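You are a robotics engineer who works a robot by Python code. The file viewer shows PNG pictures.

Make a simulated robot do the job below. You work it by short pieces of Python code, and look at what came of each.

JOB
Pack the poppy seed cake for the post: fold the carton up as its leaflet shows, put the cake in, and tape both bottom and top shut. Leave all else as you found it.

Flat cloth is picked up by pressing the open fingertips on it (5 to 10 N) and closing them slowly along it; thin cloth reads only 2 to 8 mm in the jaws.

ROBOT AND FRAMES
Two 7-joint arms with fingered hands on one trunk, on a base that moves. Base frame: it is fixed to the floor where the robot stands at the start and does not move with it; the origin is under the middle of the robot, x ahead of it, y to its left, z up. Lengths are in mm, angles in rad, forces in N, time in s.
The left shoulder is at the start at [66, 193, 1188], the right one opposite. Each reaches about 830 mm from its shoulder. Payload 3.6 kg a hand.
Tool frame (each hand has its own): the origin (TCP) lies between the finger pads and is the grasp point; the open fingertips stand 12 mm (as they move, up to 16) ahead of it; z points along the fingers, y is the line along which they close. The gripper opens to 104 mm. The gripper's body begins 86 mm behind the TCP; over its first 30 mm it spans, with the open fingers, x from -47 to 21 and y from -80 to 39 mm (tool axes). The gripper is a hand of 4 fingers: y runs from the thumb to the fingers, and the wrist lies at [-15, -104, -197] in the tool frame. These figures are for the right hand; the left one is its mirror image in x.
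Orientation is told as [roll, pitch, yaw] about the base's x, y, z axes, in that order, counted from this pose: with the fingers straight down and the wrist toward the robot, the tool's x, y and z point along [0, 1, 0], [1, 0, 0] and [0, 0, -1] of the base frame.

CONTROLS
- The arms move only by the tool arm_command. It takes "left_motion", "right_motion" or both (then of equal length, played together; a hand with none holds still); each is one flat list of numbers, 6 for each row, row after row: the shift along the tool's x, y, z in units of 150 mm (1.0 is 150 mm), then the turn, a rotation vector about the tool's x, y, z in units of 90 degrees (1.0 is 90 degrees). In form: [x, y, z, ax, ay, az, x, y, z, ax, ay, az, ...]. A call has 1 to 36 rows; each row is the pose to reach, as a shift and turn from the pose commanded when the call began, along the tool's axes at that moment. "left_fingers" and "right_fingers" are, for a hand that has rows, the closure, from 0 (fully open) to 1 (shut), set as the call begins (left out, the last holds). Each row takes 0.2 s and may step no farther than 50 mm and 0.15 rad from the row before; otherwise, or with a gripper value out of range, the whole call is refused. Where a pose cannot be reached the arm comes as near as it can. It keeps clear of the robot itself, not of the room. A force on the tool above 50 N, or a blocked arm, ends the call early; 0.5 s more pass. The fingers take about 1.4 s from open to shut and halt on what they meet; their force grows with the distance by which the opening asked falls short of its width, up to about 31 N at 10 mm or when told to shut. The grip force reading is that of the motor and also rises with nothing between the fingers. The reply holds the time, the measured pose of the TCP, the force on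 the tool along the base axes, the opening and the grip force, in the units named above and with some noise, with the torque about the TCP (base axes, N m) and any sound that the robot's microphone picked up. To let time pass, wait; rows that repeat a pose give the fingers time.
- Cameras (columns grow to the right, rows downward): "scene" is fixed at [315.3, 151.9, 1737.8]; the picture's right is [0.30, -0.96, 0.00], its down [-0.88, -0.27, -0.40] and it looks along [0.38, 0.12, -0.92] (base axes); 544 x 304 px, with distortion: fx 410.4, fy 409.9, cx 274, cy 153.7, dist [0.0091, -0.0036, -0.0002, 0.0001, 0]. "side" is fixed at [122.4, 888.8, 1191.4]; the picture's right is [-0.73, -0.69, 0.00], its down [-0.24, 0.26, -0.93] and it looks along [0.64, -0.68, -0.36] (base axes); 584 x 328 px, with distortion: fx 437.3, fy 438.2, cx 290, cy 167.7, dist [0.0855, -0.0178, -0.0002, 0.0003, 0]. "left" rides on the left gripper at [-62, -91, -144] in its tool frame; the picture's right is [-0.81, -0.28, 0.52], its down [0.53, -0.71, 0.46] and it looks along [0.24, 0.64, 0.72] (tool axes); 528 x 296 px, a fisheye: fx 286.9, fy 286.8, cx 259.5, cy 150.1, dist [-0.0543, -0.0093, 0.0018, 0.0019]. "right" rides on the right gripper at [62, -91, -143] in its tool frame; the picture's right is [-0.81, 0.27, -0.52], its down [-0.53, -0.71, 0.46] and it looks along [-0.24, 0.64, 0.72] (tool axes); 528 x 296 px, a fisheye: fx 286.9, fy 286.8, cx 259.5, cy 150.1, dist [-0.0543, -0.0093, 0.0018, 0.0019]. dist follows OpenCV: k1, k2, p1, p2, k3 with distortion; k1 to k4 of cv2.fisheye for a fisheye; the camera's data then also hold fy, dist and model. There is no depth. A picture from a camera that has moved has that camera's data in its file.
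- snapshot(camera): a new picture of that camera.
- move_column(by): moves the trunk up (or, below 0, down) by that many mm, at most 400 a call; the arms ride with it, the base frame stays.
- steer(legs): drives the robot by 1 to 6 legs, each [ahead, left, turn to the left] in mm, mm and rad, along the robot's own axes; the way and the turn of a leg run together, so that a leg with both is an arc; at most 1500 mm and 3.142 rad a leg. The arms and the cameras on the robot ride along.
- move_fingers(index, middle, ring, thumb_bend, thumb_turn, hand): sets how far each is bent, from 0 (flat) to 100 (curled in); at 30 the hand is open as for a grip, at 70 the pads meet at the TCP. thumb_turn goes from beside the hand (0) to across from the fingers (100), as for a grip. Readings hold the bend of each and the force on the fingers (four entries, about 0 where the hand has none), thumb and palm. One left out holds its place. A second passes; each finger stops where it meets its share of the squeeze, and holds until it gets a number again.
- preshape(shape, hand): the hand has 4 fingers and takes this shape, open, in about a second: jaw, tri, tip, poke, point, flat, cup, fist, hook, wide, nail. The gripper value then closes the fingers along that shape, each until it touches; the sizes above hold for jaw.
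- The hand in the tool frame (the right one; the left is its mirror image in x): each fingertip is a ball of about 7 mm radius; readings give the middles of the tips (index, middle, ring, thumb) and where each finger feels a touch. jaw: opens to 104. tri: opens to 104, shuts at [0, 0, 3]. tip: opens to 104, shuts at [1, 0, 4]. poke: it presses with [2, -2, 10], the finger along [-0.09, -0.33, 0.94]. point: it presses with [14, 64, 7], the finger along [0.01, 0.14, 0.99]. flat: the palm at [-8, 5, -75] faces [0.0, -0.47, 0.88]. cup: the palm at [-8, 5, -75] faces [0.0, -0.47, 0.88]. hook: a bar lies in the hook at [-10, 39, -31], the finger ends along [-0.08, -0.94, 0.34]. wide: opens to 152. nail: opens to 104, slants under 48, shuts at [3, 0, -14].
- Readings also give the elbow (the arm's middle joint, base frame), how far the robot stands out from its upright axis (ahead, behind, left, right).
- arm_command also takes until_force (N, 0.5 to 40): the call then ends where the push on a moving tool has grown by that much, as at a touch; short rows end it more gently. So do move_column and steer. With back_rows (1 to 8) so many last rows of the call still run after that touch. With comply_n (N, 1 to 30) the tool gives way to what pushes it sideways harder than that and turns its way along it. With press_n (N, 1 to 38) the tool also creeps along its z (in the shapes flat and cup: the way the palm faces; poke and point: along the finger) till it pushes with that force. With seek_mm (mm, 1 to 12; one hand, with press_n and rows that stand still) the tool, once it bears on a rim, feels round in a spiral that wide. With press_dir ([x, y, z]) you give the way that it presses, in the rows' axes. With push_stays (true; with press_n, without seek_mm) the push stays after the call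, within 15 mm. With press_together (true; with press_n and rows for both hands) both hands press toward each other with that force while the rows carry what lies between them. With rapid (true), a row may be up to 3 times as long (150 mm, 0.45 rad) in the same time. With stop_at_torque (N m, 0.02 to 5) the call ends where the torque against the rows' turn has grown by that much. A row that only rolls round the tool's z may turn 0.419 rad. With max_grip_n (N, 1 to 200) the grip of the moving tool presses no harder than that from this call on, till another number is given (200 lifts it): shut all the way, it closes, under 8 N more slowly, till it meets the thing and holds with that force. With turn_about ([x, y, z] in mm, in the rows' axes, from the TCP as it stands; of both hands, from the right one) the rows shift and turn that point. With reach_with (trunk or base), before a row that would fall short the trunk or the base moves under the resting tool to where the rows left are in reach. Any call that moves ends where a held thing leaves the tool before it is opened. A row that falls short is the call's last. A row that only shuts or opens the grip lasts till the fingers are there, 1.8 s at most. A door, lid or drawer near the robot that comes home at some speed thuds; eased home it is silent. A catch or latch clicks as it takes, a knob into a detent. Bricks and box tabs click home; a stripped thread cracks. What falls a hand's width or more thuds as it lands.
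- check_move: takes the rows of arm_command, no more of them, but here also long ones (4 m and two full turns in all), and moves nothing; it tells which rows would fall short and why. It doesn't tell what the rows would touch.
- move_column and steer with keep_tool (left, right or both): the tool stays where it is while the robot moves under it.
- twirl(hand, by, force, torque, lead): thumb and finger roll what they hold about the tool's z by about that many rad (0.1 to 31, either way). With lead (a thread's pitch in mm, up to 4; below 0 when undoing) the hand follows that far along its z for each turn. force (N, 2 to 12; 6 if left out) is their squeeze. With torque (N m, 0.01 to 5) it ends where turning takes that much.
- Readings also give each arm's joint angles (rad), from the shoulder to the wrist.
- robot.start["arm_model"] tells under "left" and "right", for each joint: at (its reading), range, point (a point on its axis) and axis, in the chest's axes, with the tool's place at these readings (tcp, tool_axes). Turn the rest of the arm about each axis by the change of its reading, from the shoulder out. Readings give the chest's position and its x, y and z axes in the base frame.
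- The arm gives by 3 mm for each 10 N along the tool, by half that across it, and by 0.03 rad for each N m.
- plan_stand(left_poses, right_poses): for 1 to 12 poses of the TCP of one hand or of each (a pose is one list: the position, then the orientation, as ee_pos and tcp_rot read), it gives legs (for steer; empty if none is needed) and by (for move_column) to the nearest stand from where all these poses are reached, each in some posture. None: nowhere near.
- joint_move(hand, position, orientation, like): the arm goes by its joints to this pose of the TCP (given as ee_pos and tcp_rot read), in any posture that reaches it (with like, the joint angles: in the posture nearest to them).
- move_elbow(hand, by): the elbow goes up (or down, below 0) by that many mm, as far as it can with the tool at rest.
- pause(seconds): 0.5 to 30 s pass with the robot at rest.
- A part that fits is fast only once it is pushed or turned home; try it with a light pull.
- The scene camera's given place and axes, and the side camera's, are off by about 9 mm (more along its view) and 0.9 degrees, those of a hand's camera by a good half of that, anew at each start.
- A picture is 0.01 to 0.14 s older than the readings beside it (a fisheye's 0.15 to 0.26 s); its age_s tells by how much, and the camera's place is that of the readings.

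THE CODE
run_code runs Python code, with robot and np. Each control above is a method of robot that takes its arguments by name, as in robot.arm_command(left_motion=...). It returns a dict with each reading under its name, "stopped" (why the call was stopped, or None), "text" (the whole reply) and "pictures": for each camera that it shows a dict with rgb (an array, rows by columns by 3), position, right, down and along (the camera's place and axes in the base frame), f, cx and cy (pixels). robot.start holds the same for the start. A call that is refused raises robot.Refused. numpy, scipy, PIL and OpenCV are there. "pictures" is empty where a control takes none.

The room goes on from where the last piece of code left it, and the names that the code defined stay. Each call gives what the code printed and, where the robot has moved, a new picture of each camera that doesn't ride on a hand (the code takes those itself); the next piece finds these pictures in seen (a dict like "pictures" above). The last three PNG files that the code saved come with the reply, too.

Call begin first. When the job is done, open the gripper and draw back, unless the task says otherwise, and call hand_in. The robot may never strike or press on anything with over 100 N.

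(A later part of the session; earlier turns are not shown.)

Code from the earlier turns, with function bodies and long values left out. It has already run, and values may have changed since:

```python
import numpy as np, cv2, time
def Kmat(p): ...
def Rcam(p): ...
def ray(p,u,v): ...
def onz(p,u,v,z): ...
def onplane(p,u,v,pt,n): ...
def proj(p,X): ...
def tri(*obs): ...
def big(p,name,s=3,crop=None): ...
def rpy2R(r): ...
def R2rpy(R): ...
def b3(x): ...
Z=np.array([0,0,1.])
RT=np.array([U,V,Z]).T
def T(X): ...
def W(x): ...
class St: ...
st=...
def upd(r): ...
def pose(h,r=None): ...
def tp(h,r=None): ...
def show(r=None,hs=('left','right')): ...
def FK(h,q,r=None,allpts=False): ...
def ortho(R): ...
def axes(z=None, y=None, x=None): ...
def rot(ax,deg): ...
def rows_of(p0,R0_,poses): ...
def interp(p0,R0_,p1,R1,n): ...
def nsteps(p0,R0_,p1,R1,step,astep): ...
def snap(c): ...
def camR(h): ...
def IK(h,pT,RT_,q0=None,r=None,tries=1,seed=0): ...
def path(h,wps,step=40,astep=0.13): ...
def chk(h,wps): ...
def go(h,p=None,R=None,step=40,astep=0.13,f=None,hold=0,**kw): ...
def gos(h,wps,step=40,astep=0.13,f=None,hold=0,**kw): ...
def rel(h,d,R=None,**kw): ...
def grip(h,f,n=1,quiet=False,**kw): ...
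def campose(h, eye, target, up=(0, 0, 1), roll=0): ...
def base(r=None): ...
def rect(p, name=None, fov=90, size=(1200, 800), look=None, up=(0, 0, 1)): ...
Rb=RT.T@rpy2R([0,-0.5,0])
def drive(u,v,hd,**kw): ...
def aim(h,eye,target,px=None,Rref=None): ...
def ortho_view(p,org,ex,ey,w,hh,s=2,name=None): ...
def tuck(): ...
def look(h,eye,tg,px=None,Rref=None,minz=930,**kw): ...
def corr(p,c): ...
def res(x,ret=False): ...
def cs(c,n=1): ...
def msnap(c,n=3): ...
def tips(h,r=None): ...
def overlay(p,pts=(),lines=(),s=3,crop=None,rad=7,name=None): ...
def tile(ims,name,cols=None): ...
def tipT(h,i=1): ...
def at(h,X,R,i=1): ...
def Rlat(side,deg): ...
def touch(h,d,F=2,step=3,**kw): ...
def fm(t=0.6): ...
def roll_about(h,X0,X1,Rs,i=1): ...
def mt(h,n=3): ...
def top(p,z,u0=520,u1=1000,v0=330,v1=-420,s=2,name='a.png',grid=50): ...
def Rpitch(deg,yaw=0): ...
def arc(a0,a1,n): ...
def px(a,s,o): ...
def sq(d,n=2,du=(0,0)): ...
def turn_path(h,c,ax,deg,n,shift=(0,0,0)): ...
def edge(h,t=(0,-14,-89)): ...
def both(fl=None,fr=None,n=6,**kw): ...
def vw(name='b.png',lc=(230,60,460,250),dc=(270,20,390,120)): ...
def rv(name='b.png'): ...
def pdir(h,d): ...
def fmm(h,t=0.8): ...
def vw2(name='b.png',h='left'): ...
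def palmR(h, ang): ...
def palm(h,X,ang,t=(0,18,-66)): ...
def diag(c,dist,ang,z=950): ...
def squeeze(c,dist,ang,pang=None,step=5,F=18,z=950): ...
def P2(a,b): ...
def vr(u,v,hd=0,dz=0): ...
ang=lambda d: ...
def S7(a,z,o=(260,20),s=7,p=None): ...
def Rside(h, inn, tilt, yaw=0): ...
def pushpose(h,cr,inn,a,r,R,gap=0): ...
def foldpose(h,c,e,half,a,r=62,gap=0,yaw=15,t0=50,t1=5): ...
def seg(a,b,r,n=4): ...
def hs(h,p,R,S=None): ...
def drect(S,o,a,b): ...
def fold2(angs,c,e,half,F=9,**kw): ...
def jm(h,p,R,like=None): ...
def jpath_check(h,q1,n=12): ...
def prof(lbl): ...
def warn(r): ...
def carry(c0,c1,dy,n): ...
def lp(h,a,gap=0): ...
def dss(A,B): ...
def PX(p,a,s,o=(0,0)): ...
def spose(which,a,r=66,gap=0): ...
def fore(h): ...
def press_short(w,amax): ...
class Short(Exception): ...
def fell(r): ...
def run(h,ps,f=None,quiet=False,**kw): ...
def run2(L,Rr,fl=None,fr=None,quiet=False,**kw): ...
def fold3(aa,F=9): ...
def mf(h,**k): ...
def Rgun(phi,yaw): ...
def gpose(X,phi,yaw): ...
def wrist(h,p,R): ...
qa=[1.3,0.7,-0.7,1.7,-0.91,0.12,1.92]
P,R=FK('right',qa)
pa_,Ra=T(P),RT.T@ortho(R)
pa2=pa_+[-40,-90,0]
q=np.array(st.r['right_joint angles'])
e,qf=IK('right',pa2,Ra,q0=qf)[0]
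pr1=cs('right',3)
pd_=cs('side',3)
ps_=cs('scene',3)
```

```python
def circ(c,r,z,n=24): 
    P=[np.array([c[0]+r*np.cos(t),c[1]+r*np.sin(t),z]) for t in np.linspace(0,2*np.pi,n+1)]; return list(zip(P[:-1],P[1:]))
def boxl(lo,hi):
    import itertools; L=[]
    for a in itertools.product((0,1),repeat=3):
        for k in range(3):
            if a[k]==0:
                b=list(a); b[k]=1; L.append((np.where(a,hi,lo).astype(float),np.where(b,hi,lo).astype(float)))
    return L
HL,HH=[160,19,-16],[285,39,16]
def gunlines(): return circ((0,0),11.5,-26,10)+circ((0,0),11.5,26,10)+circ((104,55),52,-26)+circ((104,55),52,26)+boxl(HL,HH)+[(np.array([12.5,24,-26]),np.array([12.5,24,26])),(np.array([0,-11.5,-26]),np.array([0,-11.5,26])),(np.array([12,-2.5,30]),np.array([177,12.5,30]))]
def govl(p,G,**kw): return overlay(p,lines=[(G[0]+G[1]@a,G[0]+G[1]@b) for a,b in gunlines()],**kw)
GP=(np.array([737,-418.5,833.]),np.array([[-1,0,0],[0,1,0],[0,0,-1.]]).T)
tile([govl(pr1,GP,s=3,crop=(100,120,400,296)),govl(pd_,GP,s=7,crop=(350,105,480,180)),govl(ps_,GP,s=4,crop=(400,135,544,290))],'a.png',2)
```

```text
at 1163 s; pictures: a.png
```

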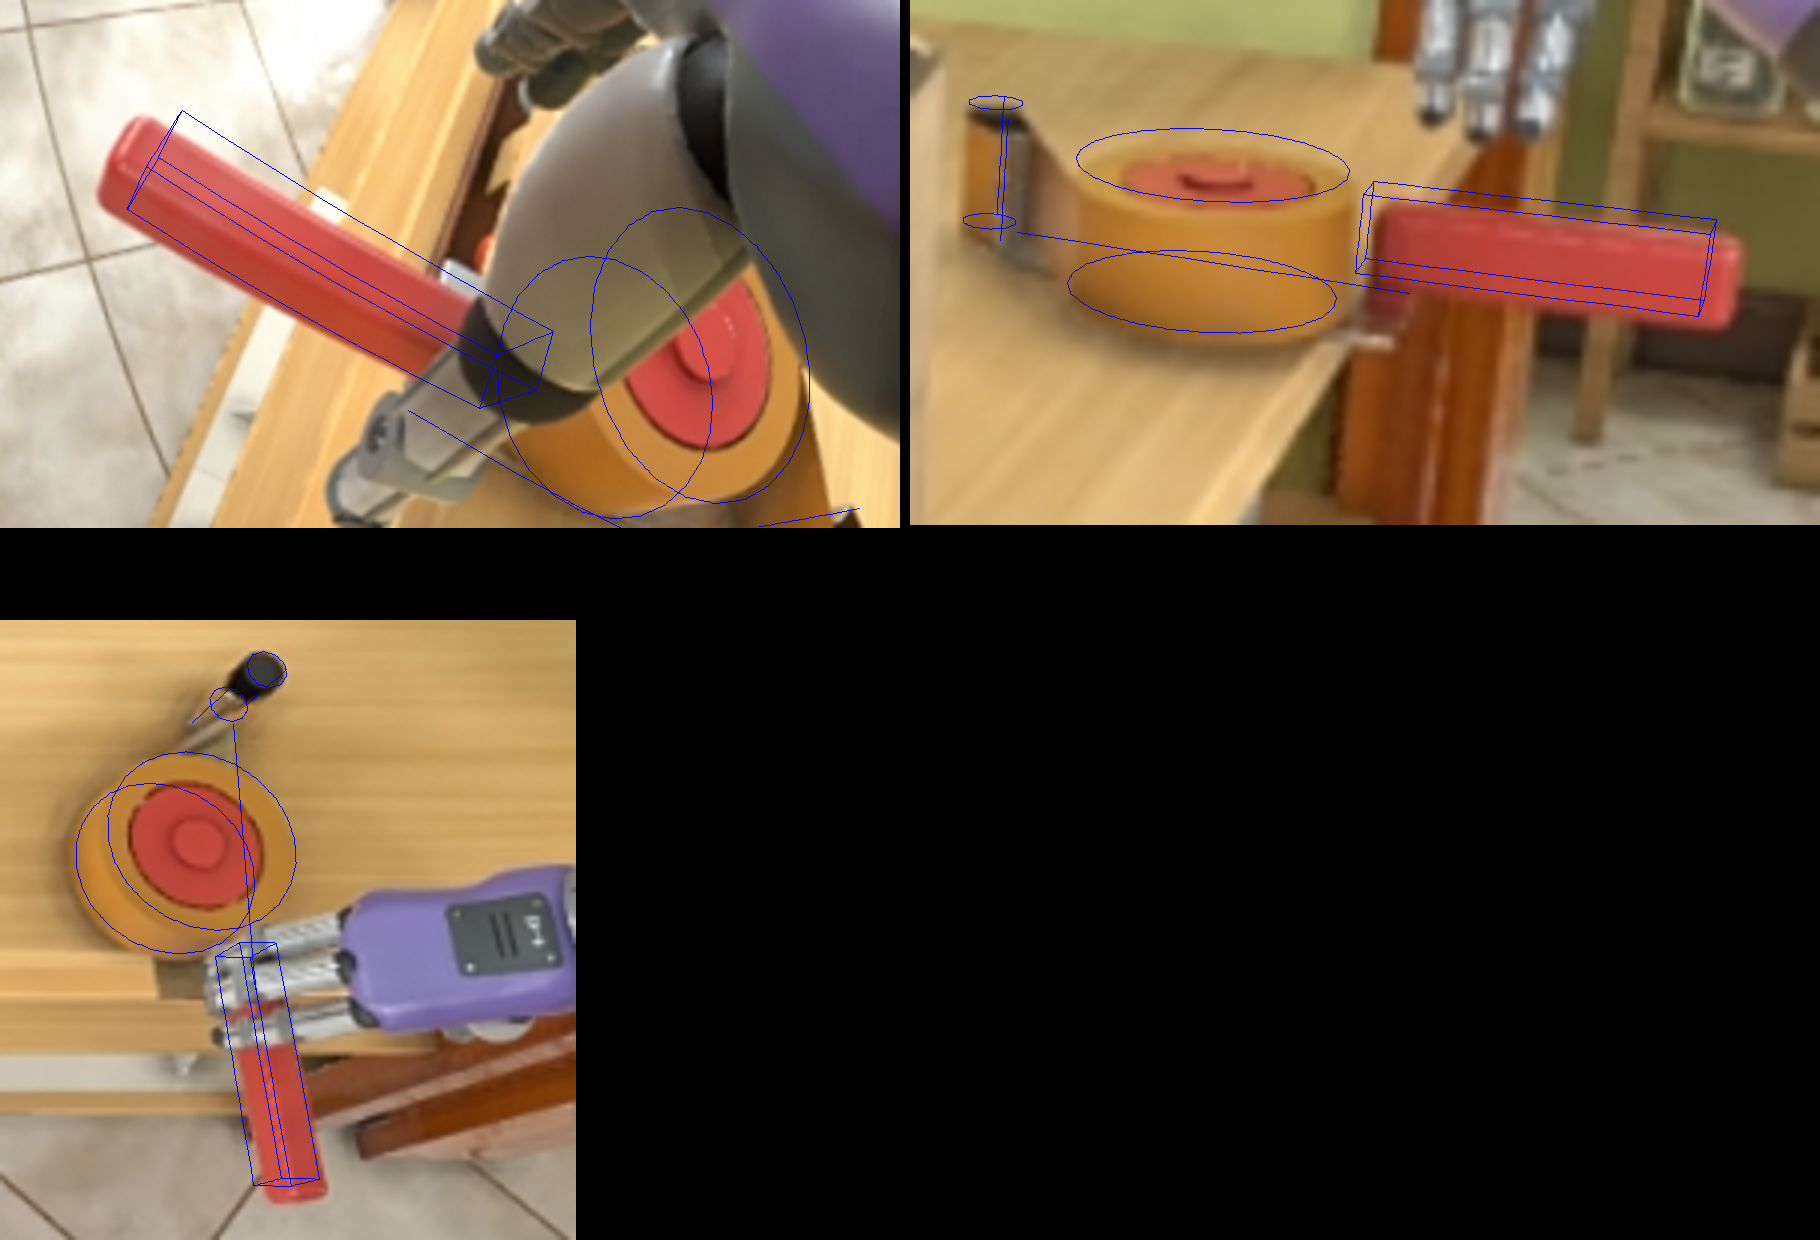

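```python
HL,HH=[162,17,-17],[295,38,17]; GP=(np.array([737,-418.5,830.]),GP[1])
go('right',(521,-403,820),Rpitch(0,90),step=15,quiet=True)
r=go('right',(521,-403,783),Rpitch(0,90),step=4,until_force=2.5)
pa=cs('right',2); da=cs('side',2)
if not r['stopped']:
    mf('right',index=55,middle=55,ring=55); mf('right',index=68,middle=68,ring=68)
pb=cs('right',2); db=cs('side',2)
tile([govl(pa,GP,s=1.8),govl(pb,GP,s=1.8),overlay(da,s=7,crop=(350,105,480,180)),overlay(db,s=7,crop=(350,105,480,180))],'a.png',2)
```

```text
right T [ 520.6 -403.4  784.3] x [-1.  0.  0.] y [ 0.  1. -0.] z [-0. -0. -1.] F [-0.3 -0.4  0.1] M [-0.   -0.01 -0.01] gap 97.9 gf 0.1 ff [0.1, 0.1, 0.4, 0.1, 0.0, 0.1] q [ 1.28  1.01 -1.22  1.51  1.87 -1.03 -1.36]
{'index': 55, 'middle': 55, 'ring': 55} [38.0, 55.0, 60.0, 34.0, 97.0] [[7.1, 43.4, 7.0], [-11.2, 27.4, 4.1], [-24.6, 22.4, -2.6], [0.7, -59.4, 2.0]] [0.0, 0.0, 0.0, 0.1, 0.2, 0.0]  None
{'index': 68, 'middle': 68, 'ring': 68} [65.0, 68.0, 68.0, 34.0, 98.0] [[5.8, 11.6, 5.4], [-11.6, 8.7, 5.0], [-27.7, 10.1, -0.1], [-0.2, -59.7, 1.9]] [0.0, 0.0, 0.1, 0.0, 0.4, 0.0] [None, None, None, [11.4, -26.7, -61.7]] None
at 1174 s; pictures: scene, side, a.png
```

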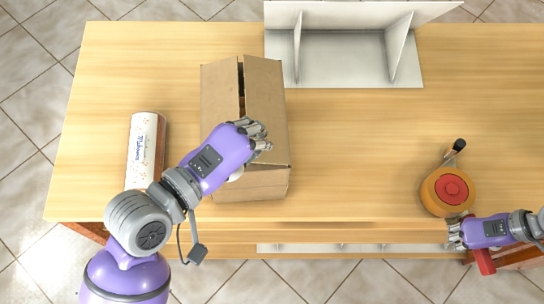

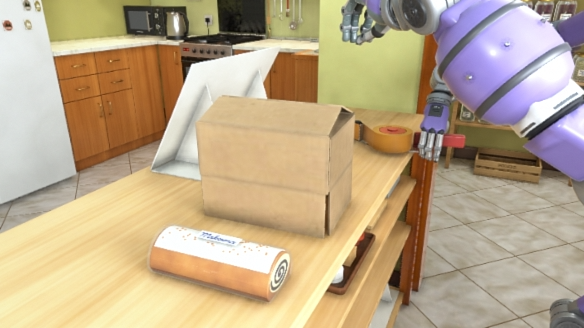

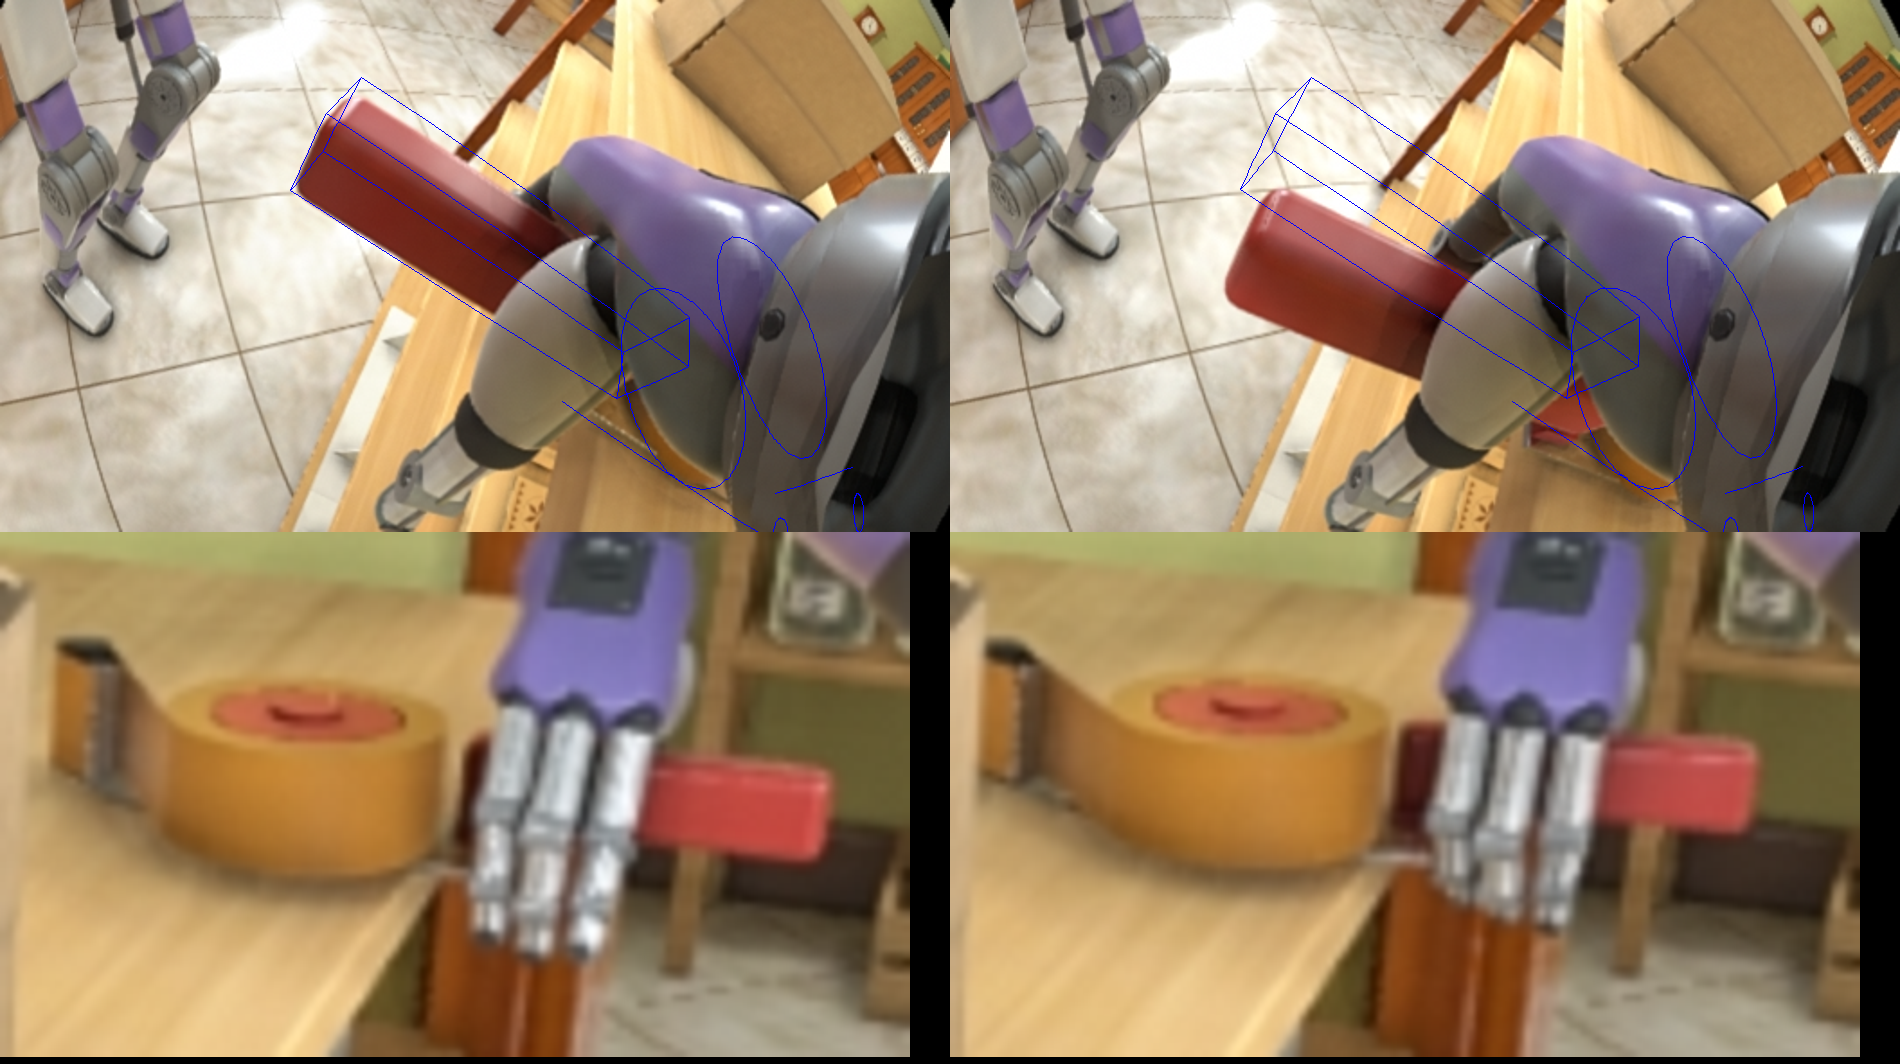

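```python
ps_=cs('scene',3); show(hs=('right',))
tile([top(ps_,856,420,780,-290,-500,3,None,grid=20),top(ps_,802,420,780,-290,-500,3,None,grid=20)],'a.png')
```

```text
right T [ 520.7 -403.4  784.5] x [-1.  0.  0.] y [ 0.  1. -0.] z [-0. -0. -1.] F [-0.3 -0.9  0.4] M [-0.01 -0.01  0.02] gap 56.0 gf 0.1 ff [0.0, 0.0, 0.1, 0.0, 0.4, 0.0] q [ 1.28  1.01 -1.22  1.51  1.87 -1.03 -1.36]
  > right_touch: [-, -, -, [11.4, -26.7, -61.7]]
at 1174 s; pictures: a.png
```

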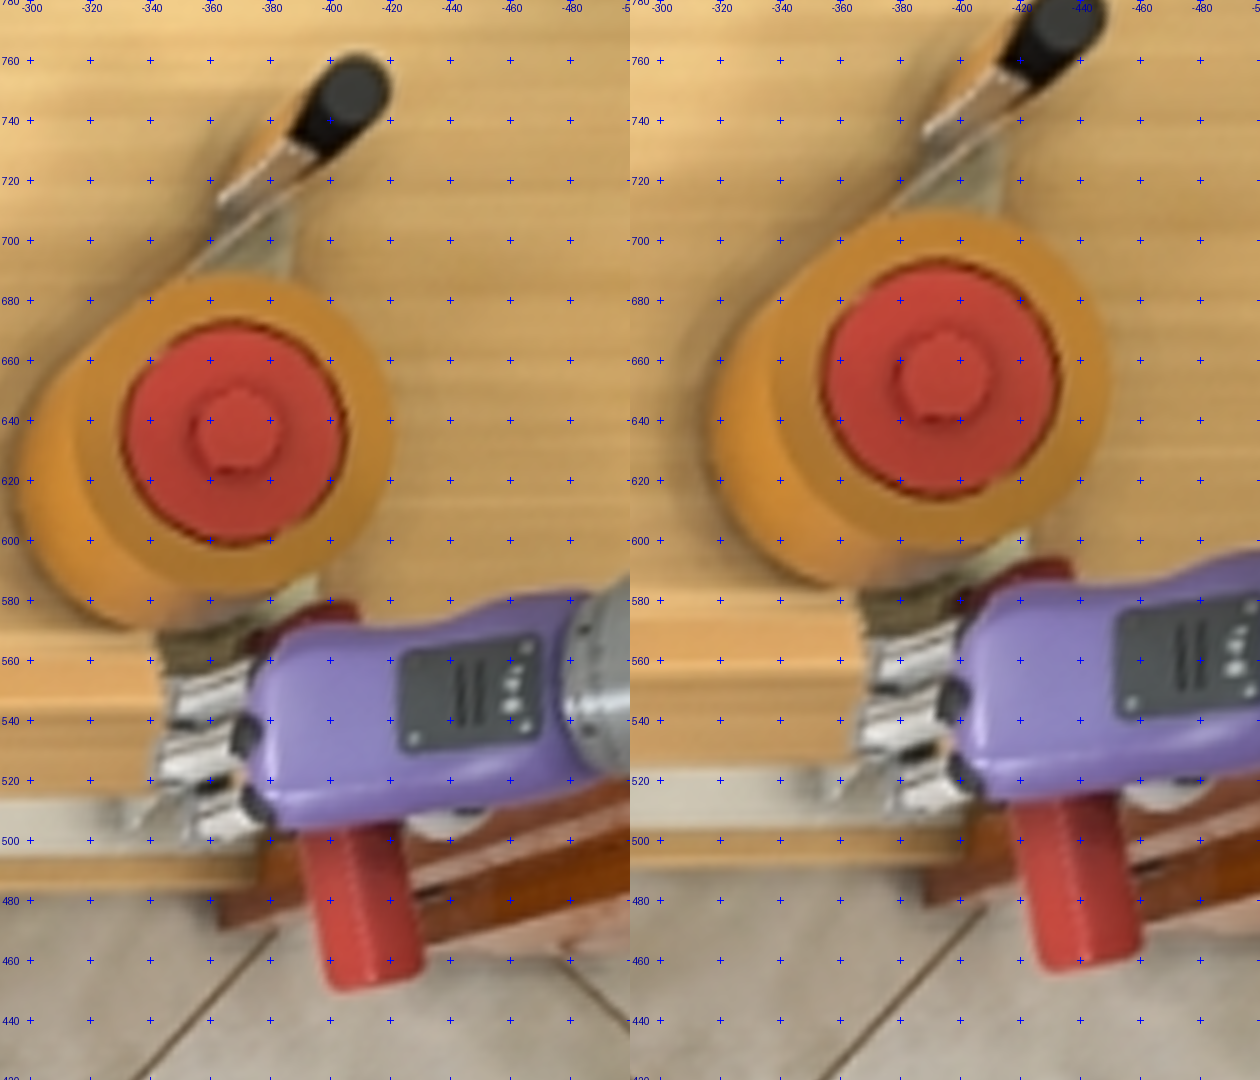

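```python
GP=(np.array([748,-407.5,830.]),rot(Z,8.6)@np.array([[-1,0,0],[0,1,0],[0,0,-1.]]).T)
mf('right',index=45,middle=45,ring=45)
pT=GP[0]+GP[1]@np.array([229,27.5-11,47.]); print(pT)
go('right',pT,GP[1],step=4,astep=0.04,until_force=3)
pa=cs('right',2)
for b in (55,63,70): mf('right',index=b,middle=b,ring=b)
pb=cs('right',2); ps_=cs('scene',2)
tile([govl(pa,GP,s=1.8),govl(pb,GP,s=1.8),govl(ps_,GP,s=3.4,crop=(400,135,544,290))],'a.png',2)
```

```text
{'index': 45, 'middle': 45, 'ring': 45} [45.0, 45.0, 45.0, 34.0, 97.0] [[6.3, 39.9, 4.2], [-11.6, 38.7, 3.4], [-27.9, 40.4, -0.1], [0.1, -58.8, 2.0]] [0.0, 0.0, 0.0, 0.0, 0.2, 0.1] [None, None, None, [11.3, -26.6, -62.1]] None
[ 519.107 -425.429  783.   ]
right T [ 521.6 -424.6  781.7] x [-0.99 -0.15 -0.  ] y [-0.15  0.99  0.  ] z [ 0.  0. -1.] F [-0.1  0.8 -0.5] M [-0.06 -0.02 -0.02] gap 84.5 gf 0.1 ff [0.0, 0.0, 0.0, 0.0, 0.1, 0.0] q [ 1.32  0.99 -1.25  1.4   1.94 -1.16 -1.58]
{'index': 55, 'middle': 55, 'ring': 55} [55.0, 55.0, 55.0, 34.0, 97.0] [[6.3, 27.5, 4.3], [-11.3, 27.8, 4.0], [-28.1, 27.2, 0.2], [0.1, -58.8, 2.0]] [0.0, 0.0, 0.0, 0.0, 0.1, 0.0]  None
{'index': 63, 'middle': 63, 'ring': 63} [63.0, 63.0, 63.0, 34.0, 98.0] [[6.4, 16.5, 4.0], [-11.3, 15.7, 4.3], [-28.2, 15.8, 0.6], [-0.4, -59.9, 1.9]] [0.0, 0.0, 0.0, 0.1, 0.0, 0.0]  None
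{'index': 70, 'middle': 70, 'ring': 70} [67.0, 70.0, 70.0, 34.0, 98.0] [[6.3, 9.3, 3.1], [-10.8, 7.3, 4.0], [-29.4, 7.5, 0.8], [-0.4, -59.9, 1.9]] [0.0, 0.0, 0.1, 0.1, 0.0, 0.0]  None
at 1180 s; pictures: scene, side, a.png
```

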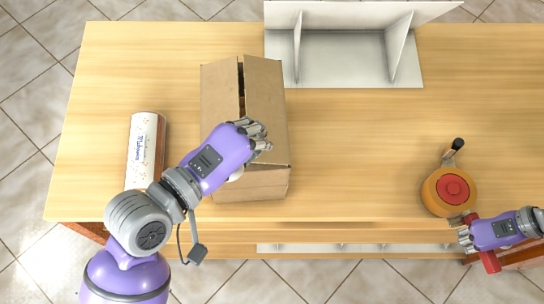

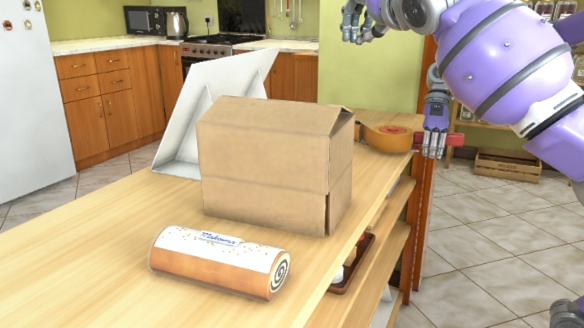

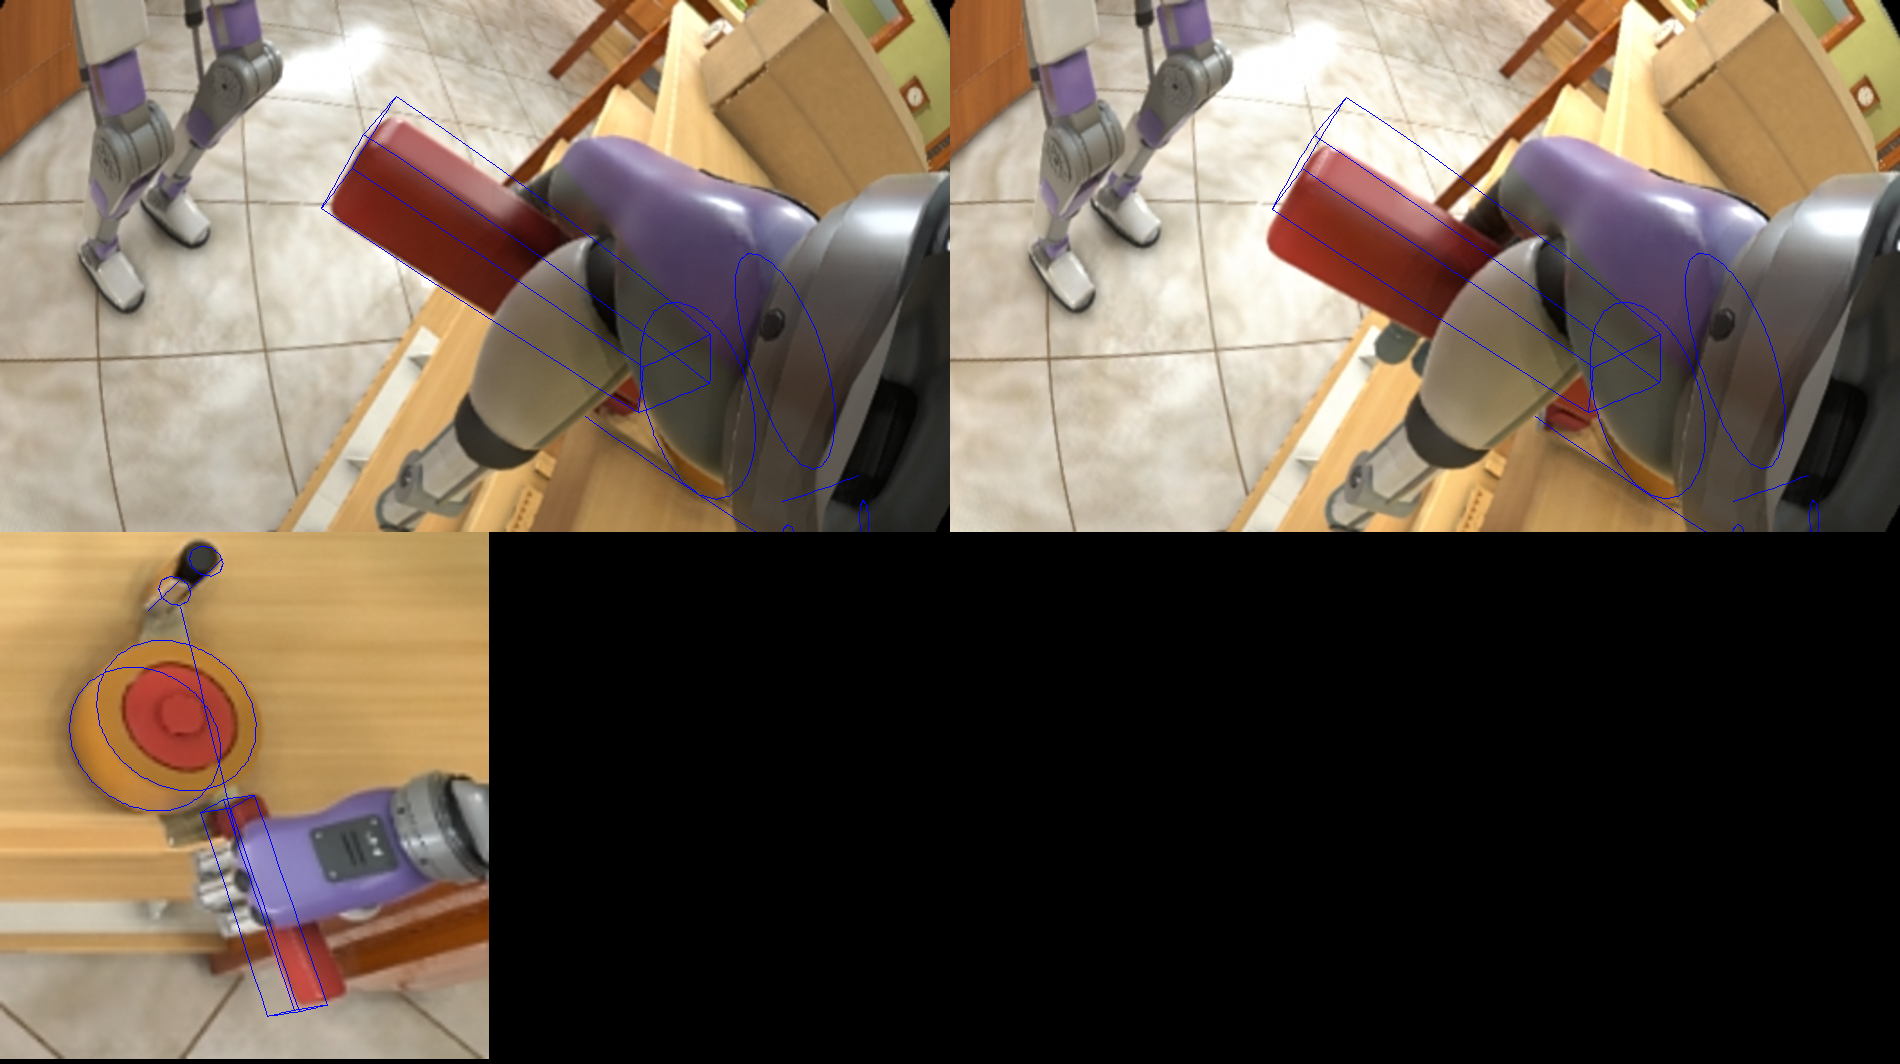

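```python
for b in (75,80,85,90,100): mf('right',index=b,middle=b,ring=b)
show(hs=('right',)); print(fmm('right'))
pb=cs('right',2); ps_=cs('scene',2); db=cs('side',2)
tile([govl(pb,GP,s=1.8),govl(ps_,GP,s=3.4,crop=(400,135,544,290)),overlay(db,s=7,crop=(350,105,480,180))],'a.png',2)
```

```text
{'index': 75, 'middle': 75, 'ring': 75} [75.0, 75.0, 75.0, 34.0, 98.0] [[5.9, -4.2, -3.2], [-9.8, -3.5, -5.9], [-25.5, -3.5, -8.5], [-0.1, -58.8, 1.8]] [0.0, 0.1, 0.0, 0.0, 0.0, 0.0]  None
{'index': 80, 'middle': 80, 'ring': 80} [80.0, 80.0, 81.0, 33.0, 99.0] [[4.8, -12.1, -13.6], [-9.6, -8.8, -15.9], [-24.4, -11.9, -22.4], [-0.1, -59.8, 2.3]] [0.0, 0.1, 0.5, 0.0, 0.0, 0.1] [None, None, [-29.0, 8.7, -29.9], None] None
{'index': 85, 'middle': 85, 'ring': 85} [85.0, 85.0, 83.0, 33.0, 99.0] [[3.8, -16.3, -25.9], [-8.5, -12.9, -27.9], [-24.3, -12.0, -30.3], [-0.1, -59.8, 2.3]] [0.0, 0.0, 1.7, 0.0, 0.1, 0.0] [None, None, [-24.6, -12.4, -34.5], None] None
{'index': 90, 'middle': 90, 'ring': 90} [90.0, 91.0, 89.0, 33.0, 99.0] [[4.5, -15.7, -37.8], [-9.2, -16.4, -40.5], [-22.9, -16.8, -42.2], [-0.1, -59.8, 2.3]] [0.0, 1.5, 4.8, 0.1, 0.0, 2.5] [None, [-9.6, -14.6, -42.2], [-30.4, 14.7, -40.2], None] None
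{'index': 100, 'middle': 100, 'ring': 100} [92.0, 93.0, 93.0, 33.0, 99.0] [[4.4, -15.0, -42.9], [-8.8, -17.9, -44.8], [-22.8, -19.5, -48.4], [-0.1, -59.8, 2.3]] [10.0, 7.1, 11.5, 0.0, 0.0, 22.6] [[4.3, -15.6, -46.6], [-8.9, -14.6, -46.0], [-23.1, -10.4, -46.0], None] None
right T [ 520.2 -425.5  782.1] x [-0.99 -0.16 -0.  ] y [-0.16  0.99  0.01] z [ 0.    0.01 -1.  ] F [-0.1  1.4  0.3] M [0.19 0.01 0.16] gap 47.7 gf 25.7 ff [10.0, 7.1, 11.5, 0.0, 0.0, 22.6] q [ 1.32  0.99 -1.24  1.4   1.94 -1.16 -1.58]
  > right_touch: [[4.3, -15.6, -46.6], [-8.9, -14.6, -46.0], [-23.1, -10.4, -46.0], -]
(array([ 0.4,  1.2, -0.3]), array([0.18, 0.02, 0.11]), [9.8, 7.0, 11.5, 0.0, 0.0, 22.5])
at 1188 s; pictures: scene, side, a.png
```

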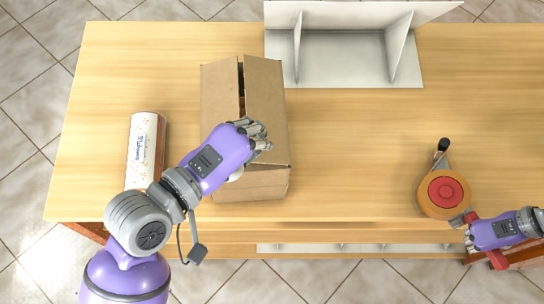

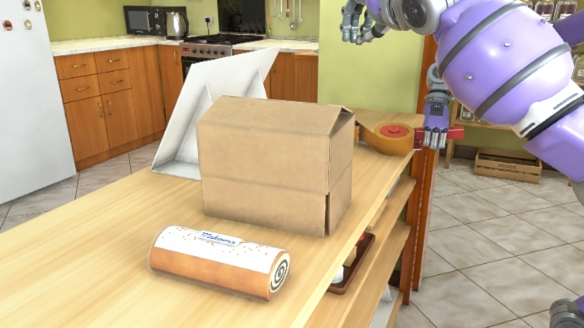

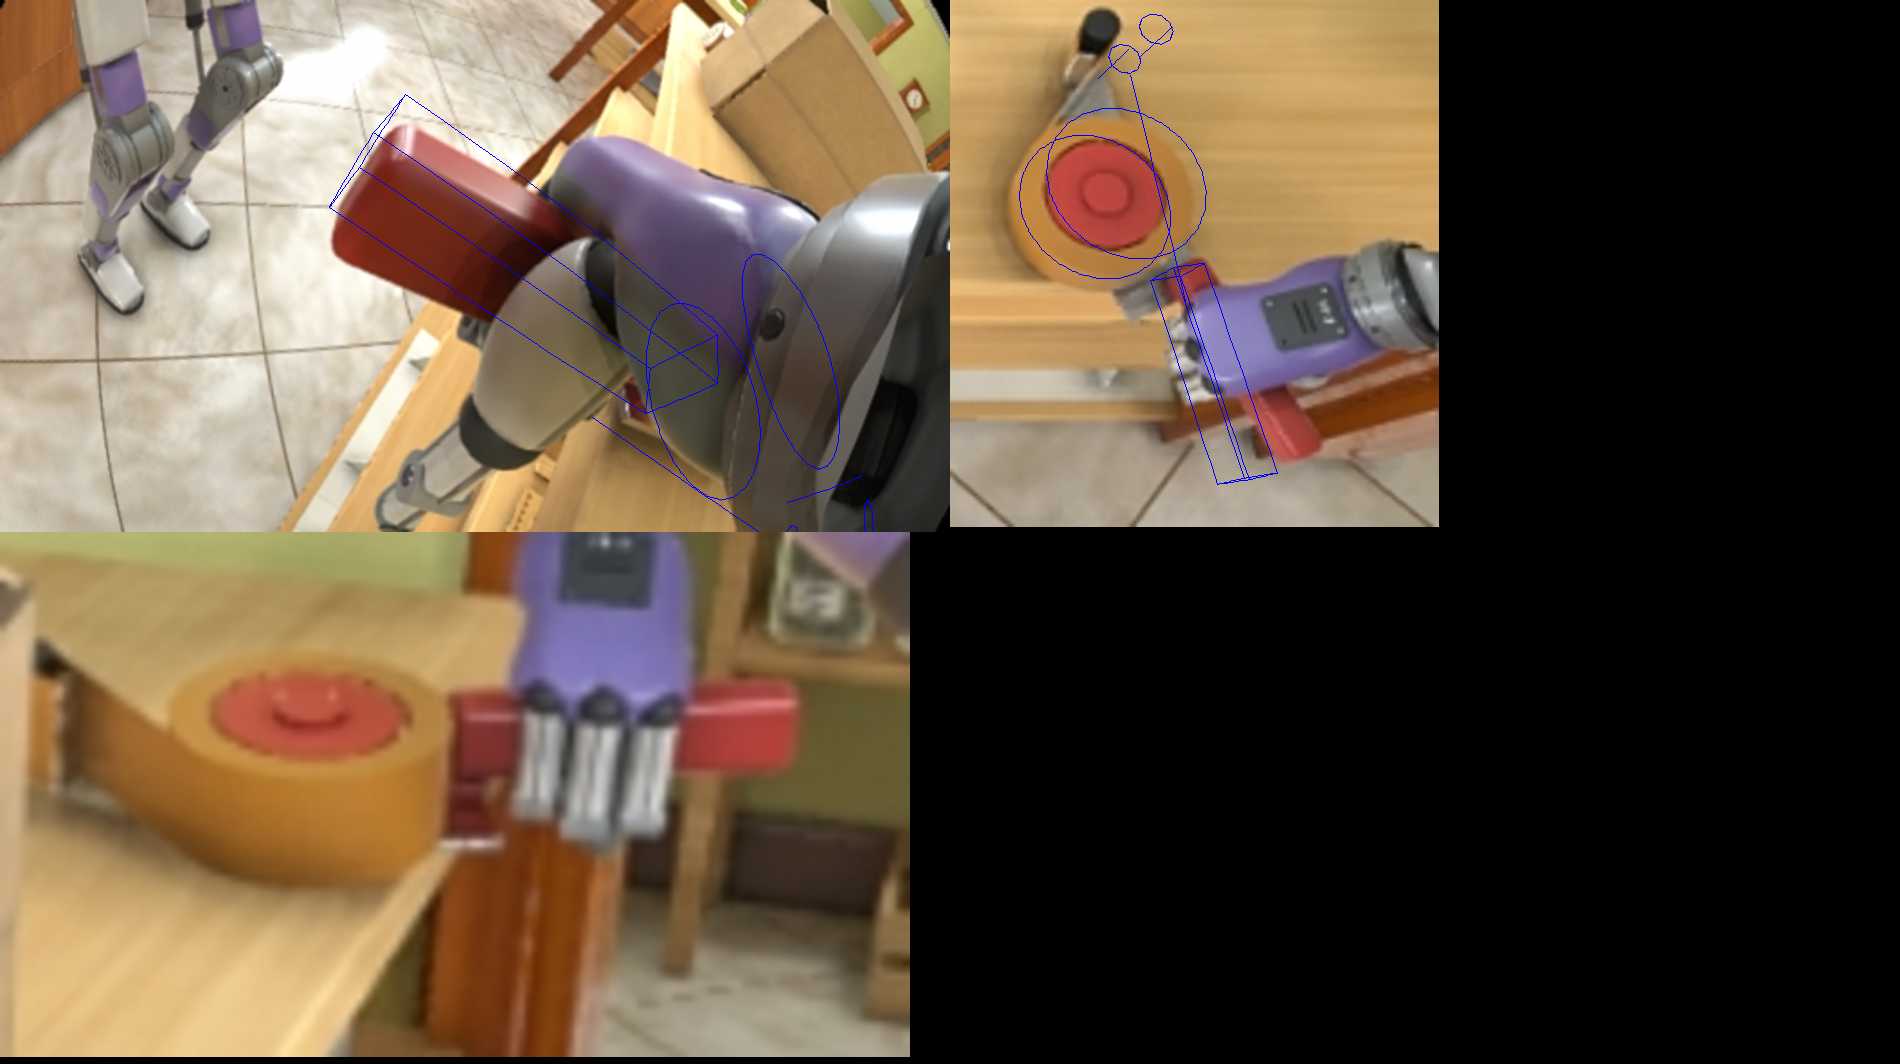

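```python
mf('right',index=100,middle=100,ring=100)
rel('right',(0,0,25),step=4); print(fmm('right'))
pb=cs('right',2); ps_=cs('scene',2); db=cs('side',2)
tile([overlay(pb,s=1.8),overlay(ps_,s=3.4,crop=(400,125,544,280)),overlay(db,s=7,crop=(350,95,480,170))],'a.png',2)
```

```text
{'index': 100, 'middle': 100, 'ring': 100} [92.0, 93.0, 94.0, 33.0, 99.0] [[4.2, -14.2, -43.4], [-10.5, -17.8, -44.3], [-23.6, -18.2, -50.5], [-0.1, -59.8, 2.3]] [9.6, 9.5, 17.2, 0.0, 0.1, 27.7] [[4.2, -13.8, -47.0], [-9.8, -13.9, -46.5], [-23.9, -9.4, -45.2], None] None
right T [ 520.7 -423.8  807.5] x [-0.99 -0.15 -0.  ] y [-0.15  0.99  0.01] z [ 0.    0.01 -1.  ] F [ 0.9  0.5 -4. ] M [-0.28  0.39  0.01] gap 48.9 gf 37.0 ff [8.8, 9.0, 25.6, 0.0, 0.0, 30.7] q [ 1.35  1.02 -1.23  1.47  1.94 -1.19 -1.52]
  > right_touch: [[3.4, -13.6, -47.8], [-7.9, -15.5, -48.2], [-24.1, -10.8, -47.1], -]
(array([-0.1,  0.1, -3.9]), array([-0.26,  0.37, -0.03]), [8.7, 9.2, 25.7, 0.0, 0.0, 30.7])
at 1192 s; pictures: scene, side, a.png
```

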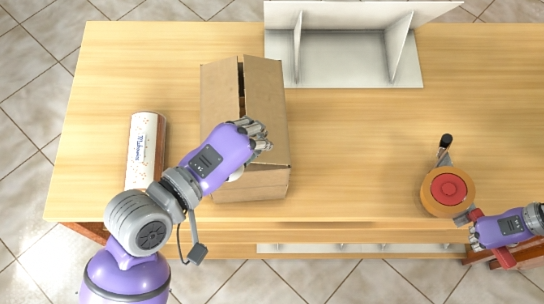

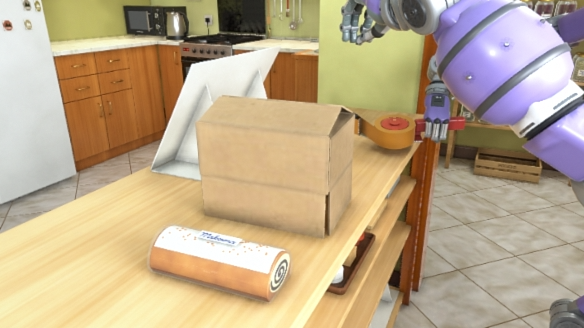

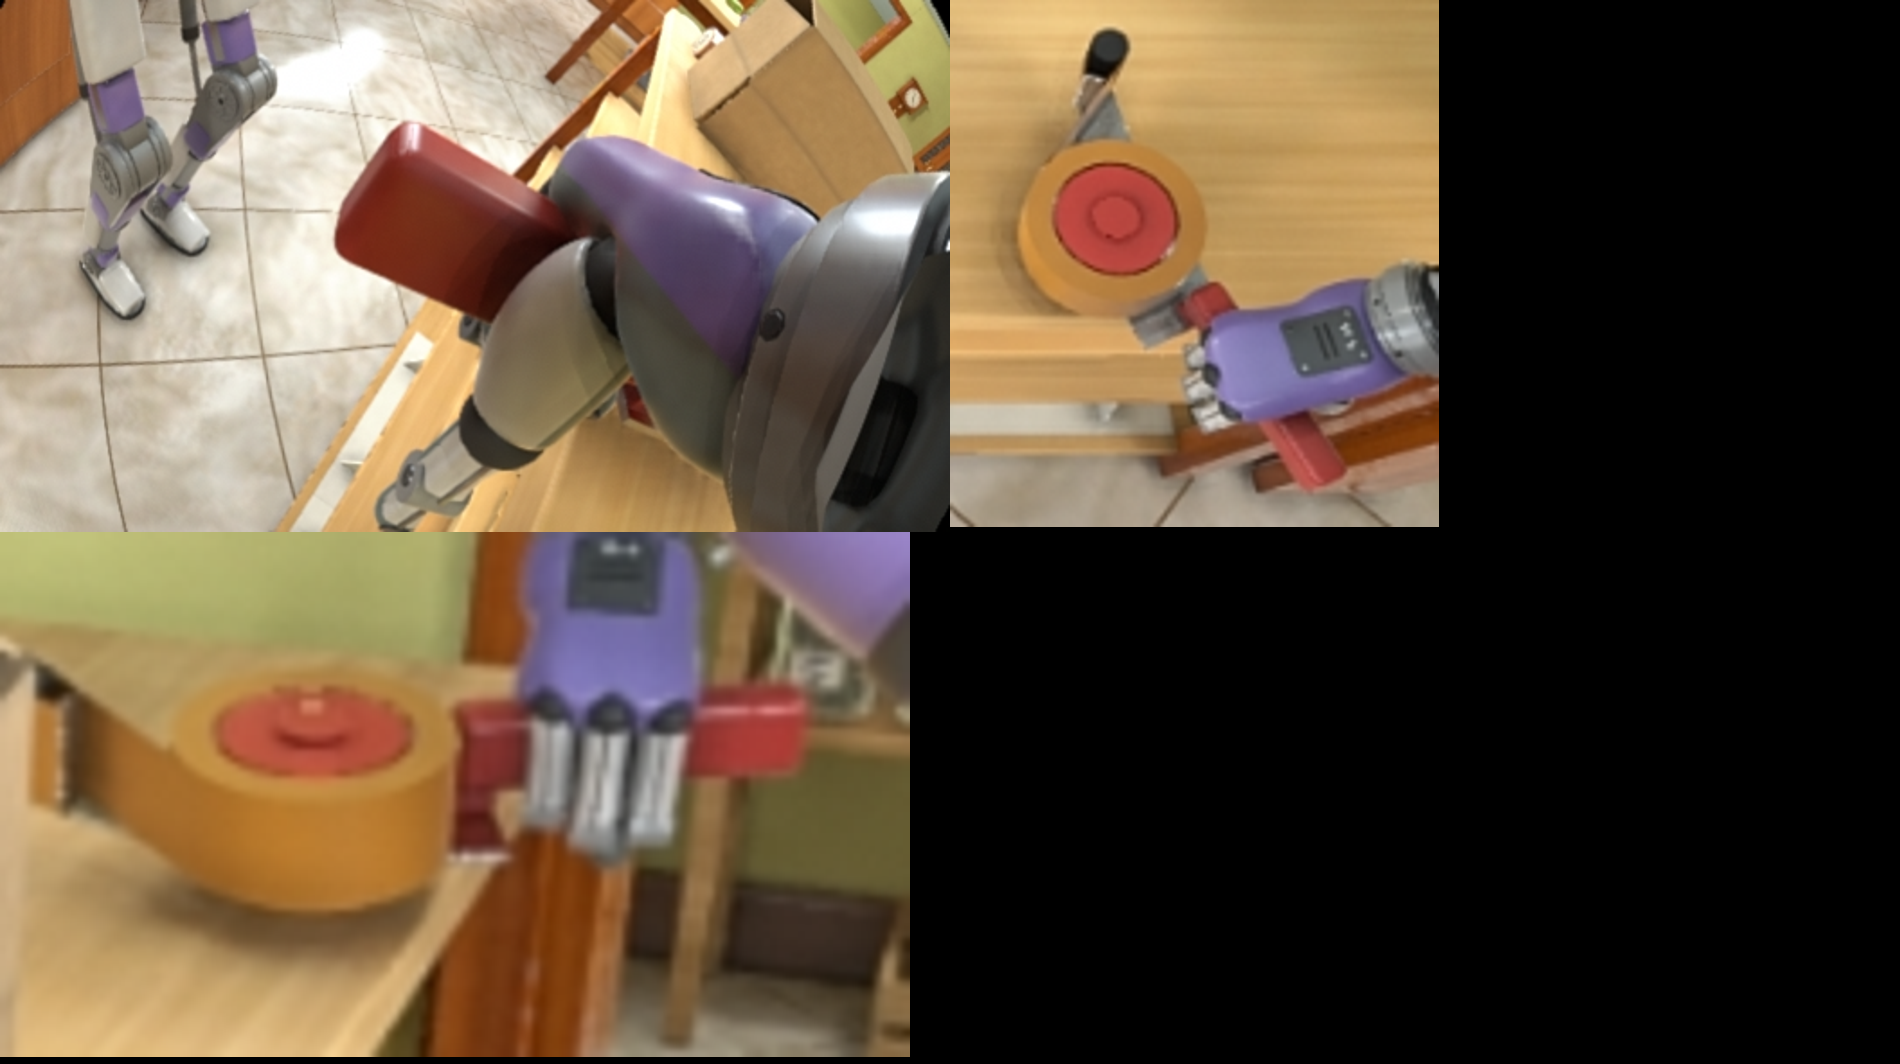

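```python
gos('right',[((520,-424,860),None),((620,-330,860),None)],step=12,quiet=True)
pa=cs('right',2)
for b in (50,62,72,82): mf('right',thumb_bend=b)
show(hs=('right',))
pb=cs('right',2); ps_=cs('scene',2)
tile([overlay(pa,s=1.8),overlay(pb,s=1.8),overlay(ps_,s=3.4,crop=(340,60,544,240))],'a.png',2)
```

```text
{'thumb_bend': 50} [93.0, 93.0, 94.0, 40.0, 100.0] [[4.9, -14.8, -44.0], [-10.0, -17.3, -45.1], [-23.9, -19.0, -51.6], [0.7, -35.4, 3.5]] [8.6, 8.8, 27.2, 0.0, 0.0, 30.9] [[3.9, -14.0, -47.7], [-9.1, -14.7, -47.6], [-24.1, -11.8, -47.0], None] None
{'thumb_bend': 62} [93.0, 93.0, 94.0, 44.0, 100.0] [[4.9, -14.8, -44.0], [-9.8, -16.8, -44.1], [-23.9, -19.0, -51.6], [-3.9, -19.4, 2.7]] [8.4, 8.8, 27.6, 0.0, 0.1, 30.8] [[4.1, -13.9, -47.7], [-9.0, -15.7, -48.3], [-24.0, -12.0, -47.0], None] None
{'thumb_bend': 72} [93.0, 92.0, 94.0, 42.0, 100.0] [[4.8, -14.7, -44.1], [-9.2, -12.9, -42.9], [-24.2, -19.3, -52.4], [-9.4, -10.9, 2.0]] [13.0, 24.6, 27.3, 0.1, 4.7, 34.3] [[2.5, -15.8, -46.5], [-6.7, -17.6, -46.3], [-23.7, -12.0, -48.2], [0.1, -19.4, -52.8]] None
{'thumb_bend': 82} [93.0, 93.0, 94.0, 45.0, 100.0] [[3.1, -15.4, -45.3], [-10.8, -14.7, -43.7], [-24.1, -19.8, -51.5], [-19.8, -23.6, 1.1]] [8.8, 6.2, 30.8, 0.0, 0.0, 31.9] [[3.5, -14.0, -49.5], [-9.7, -13.3, -48.1], [-24.4, -13.2, -47.8], None] None
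right T [ 619.9 -331.6  860.2] x [-0.99 -0.15 -0.  ] y [-0.15  0.99  0.01] z [ 0.    0.01 -1.  ] F [-0.6  0.6 -4.2] M [-0.28  0.41  0.01] gap 36.0 gf 39.1 ff [8.8, 6.2, 30.8, 0.0, 0.0, 31.9] q [ 1.56  0.65 -1.22  1.14  1.86 -1.33 -1.4 ]
  > right_touch: [[3.5, -14.0, -49.5], [-9.7, -13.3, -48.1], [-24.4, -13.2, -47.8], -]
at 1199 s; pictures: scene, side, a.png
```

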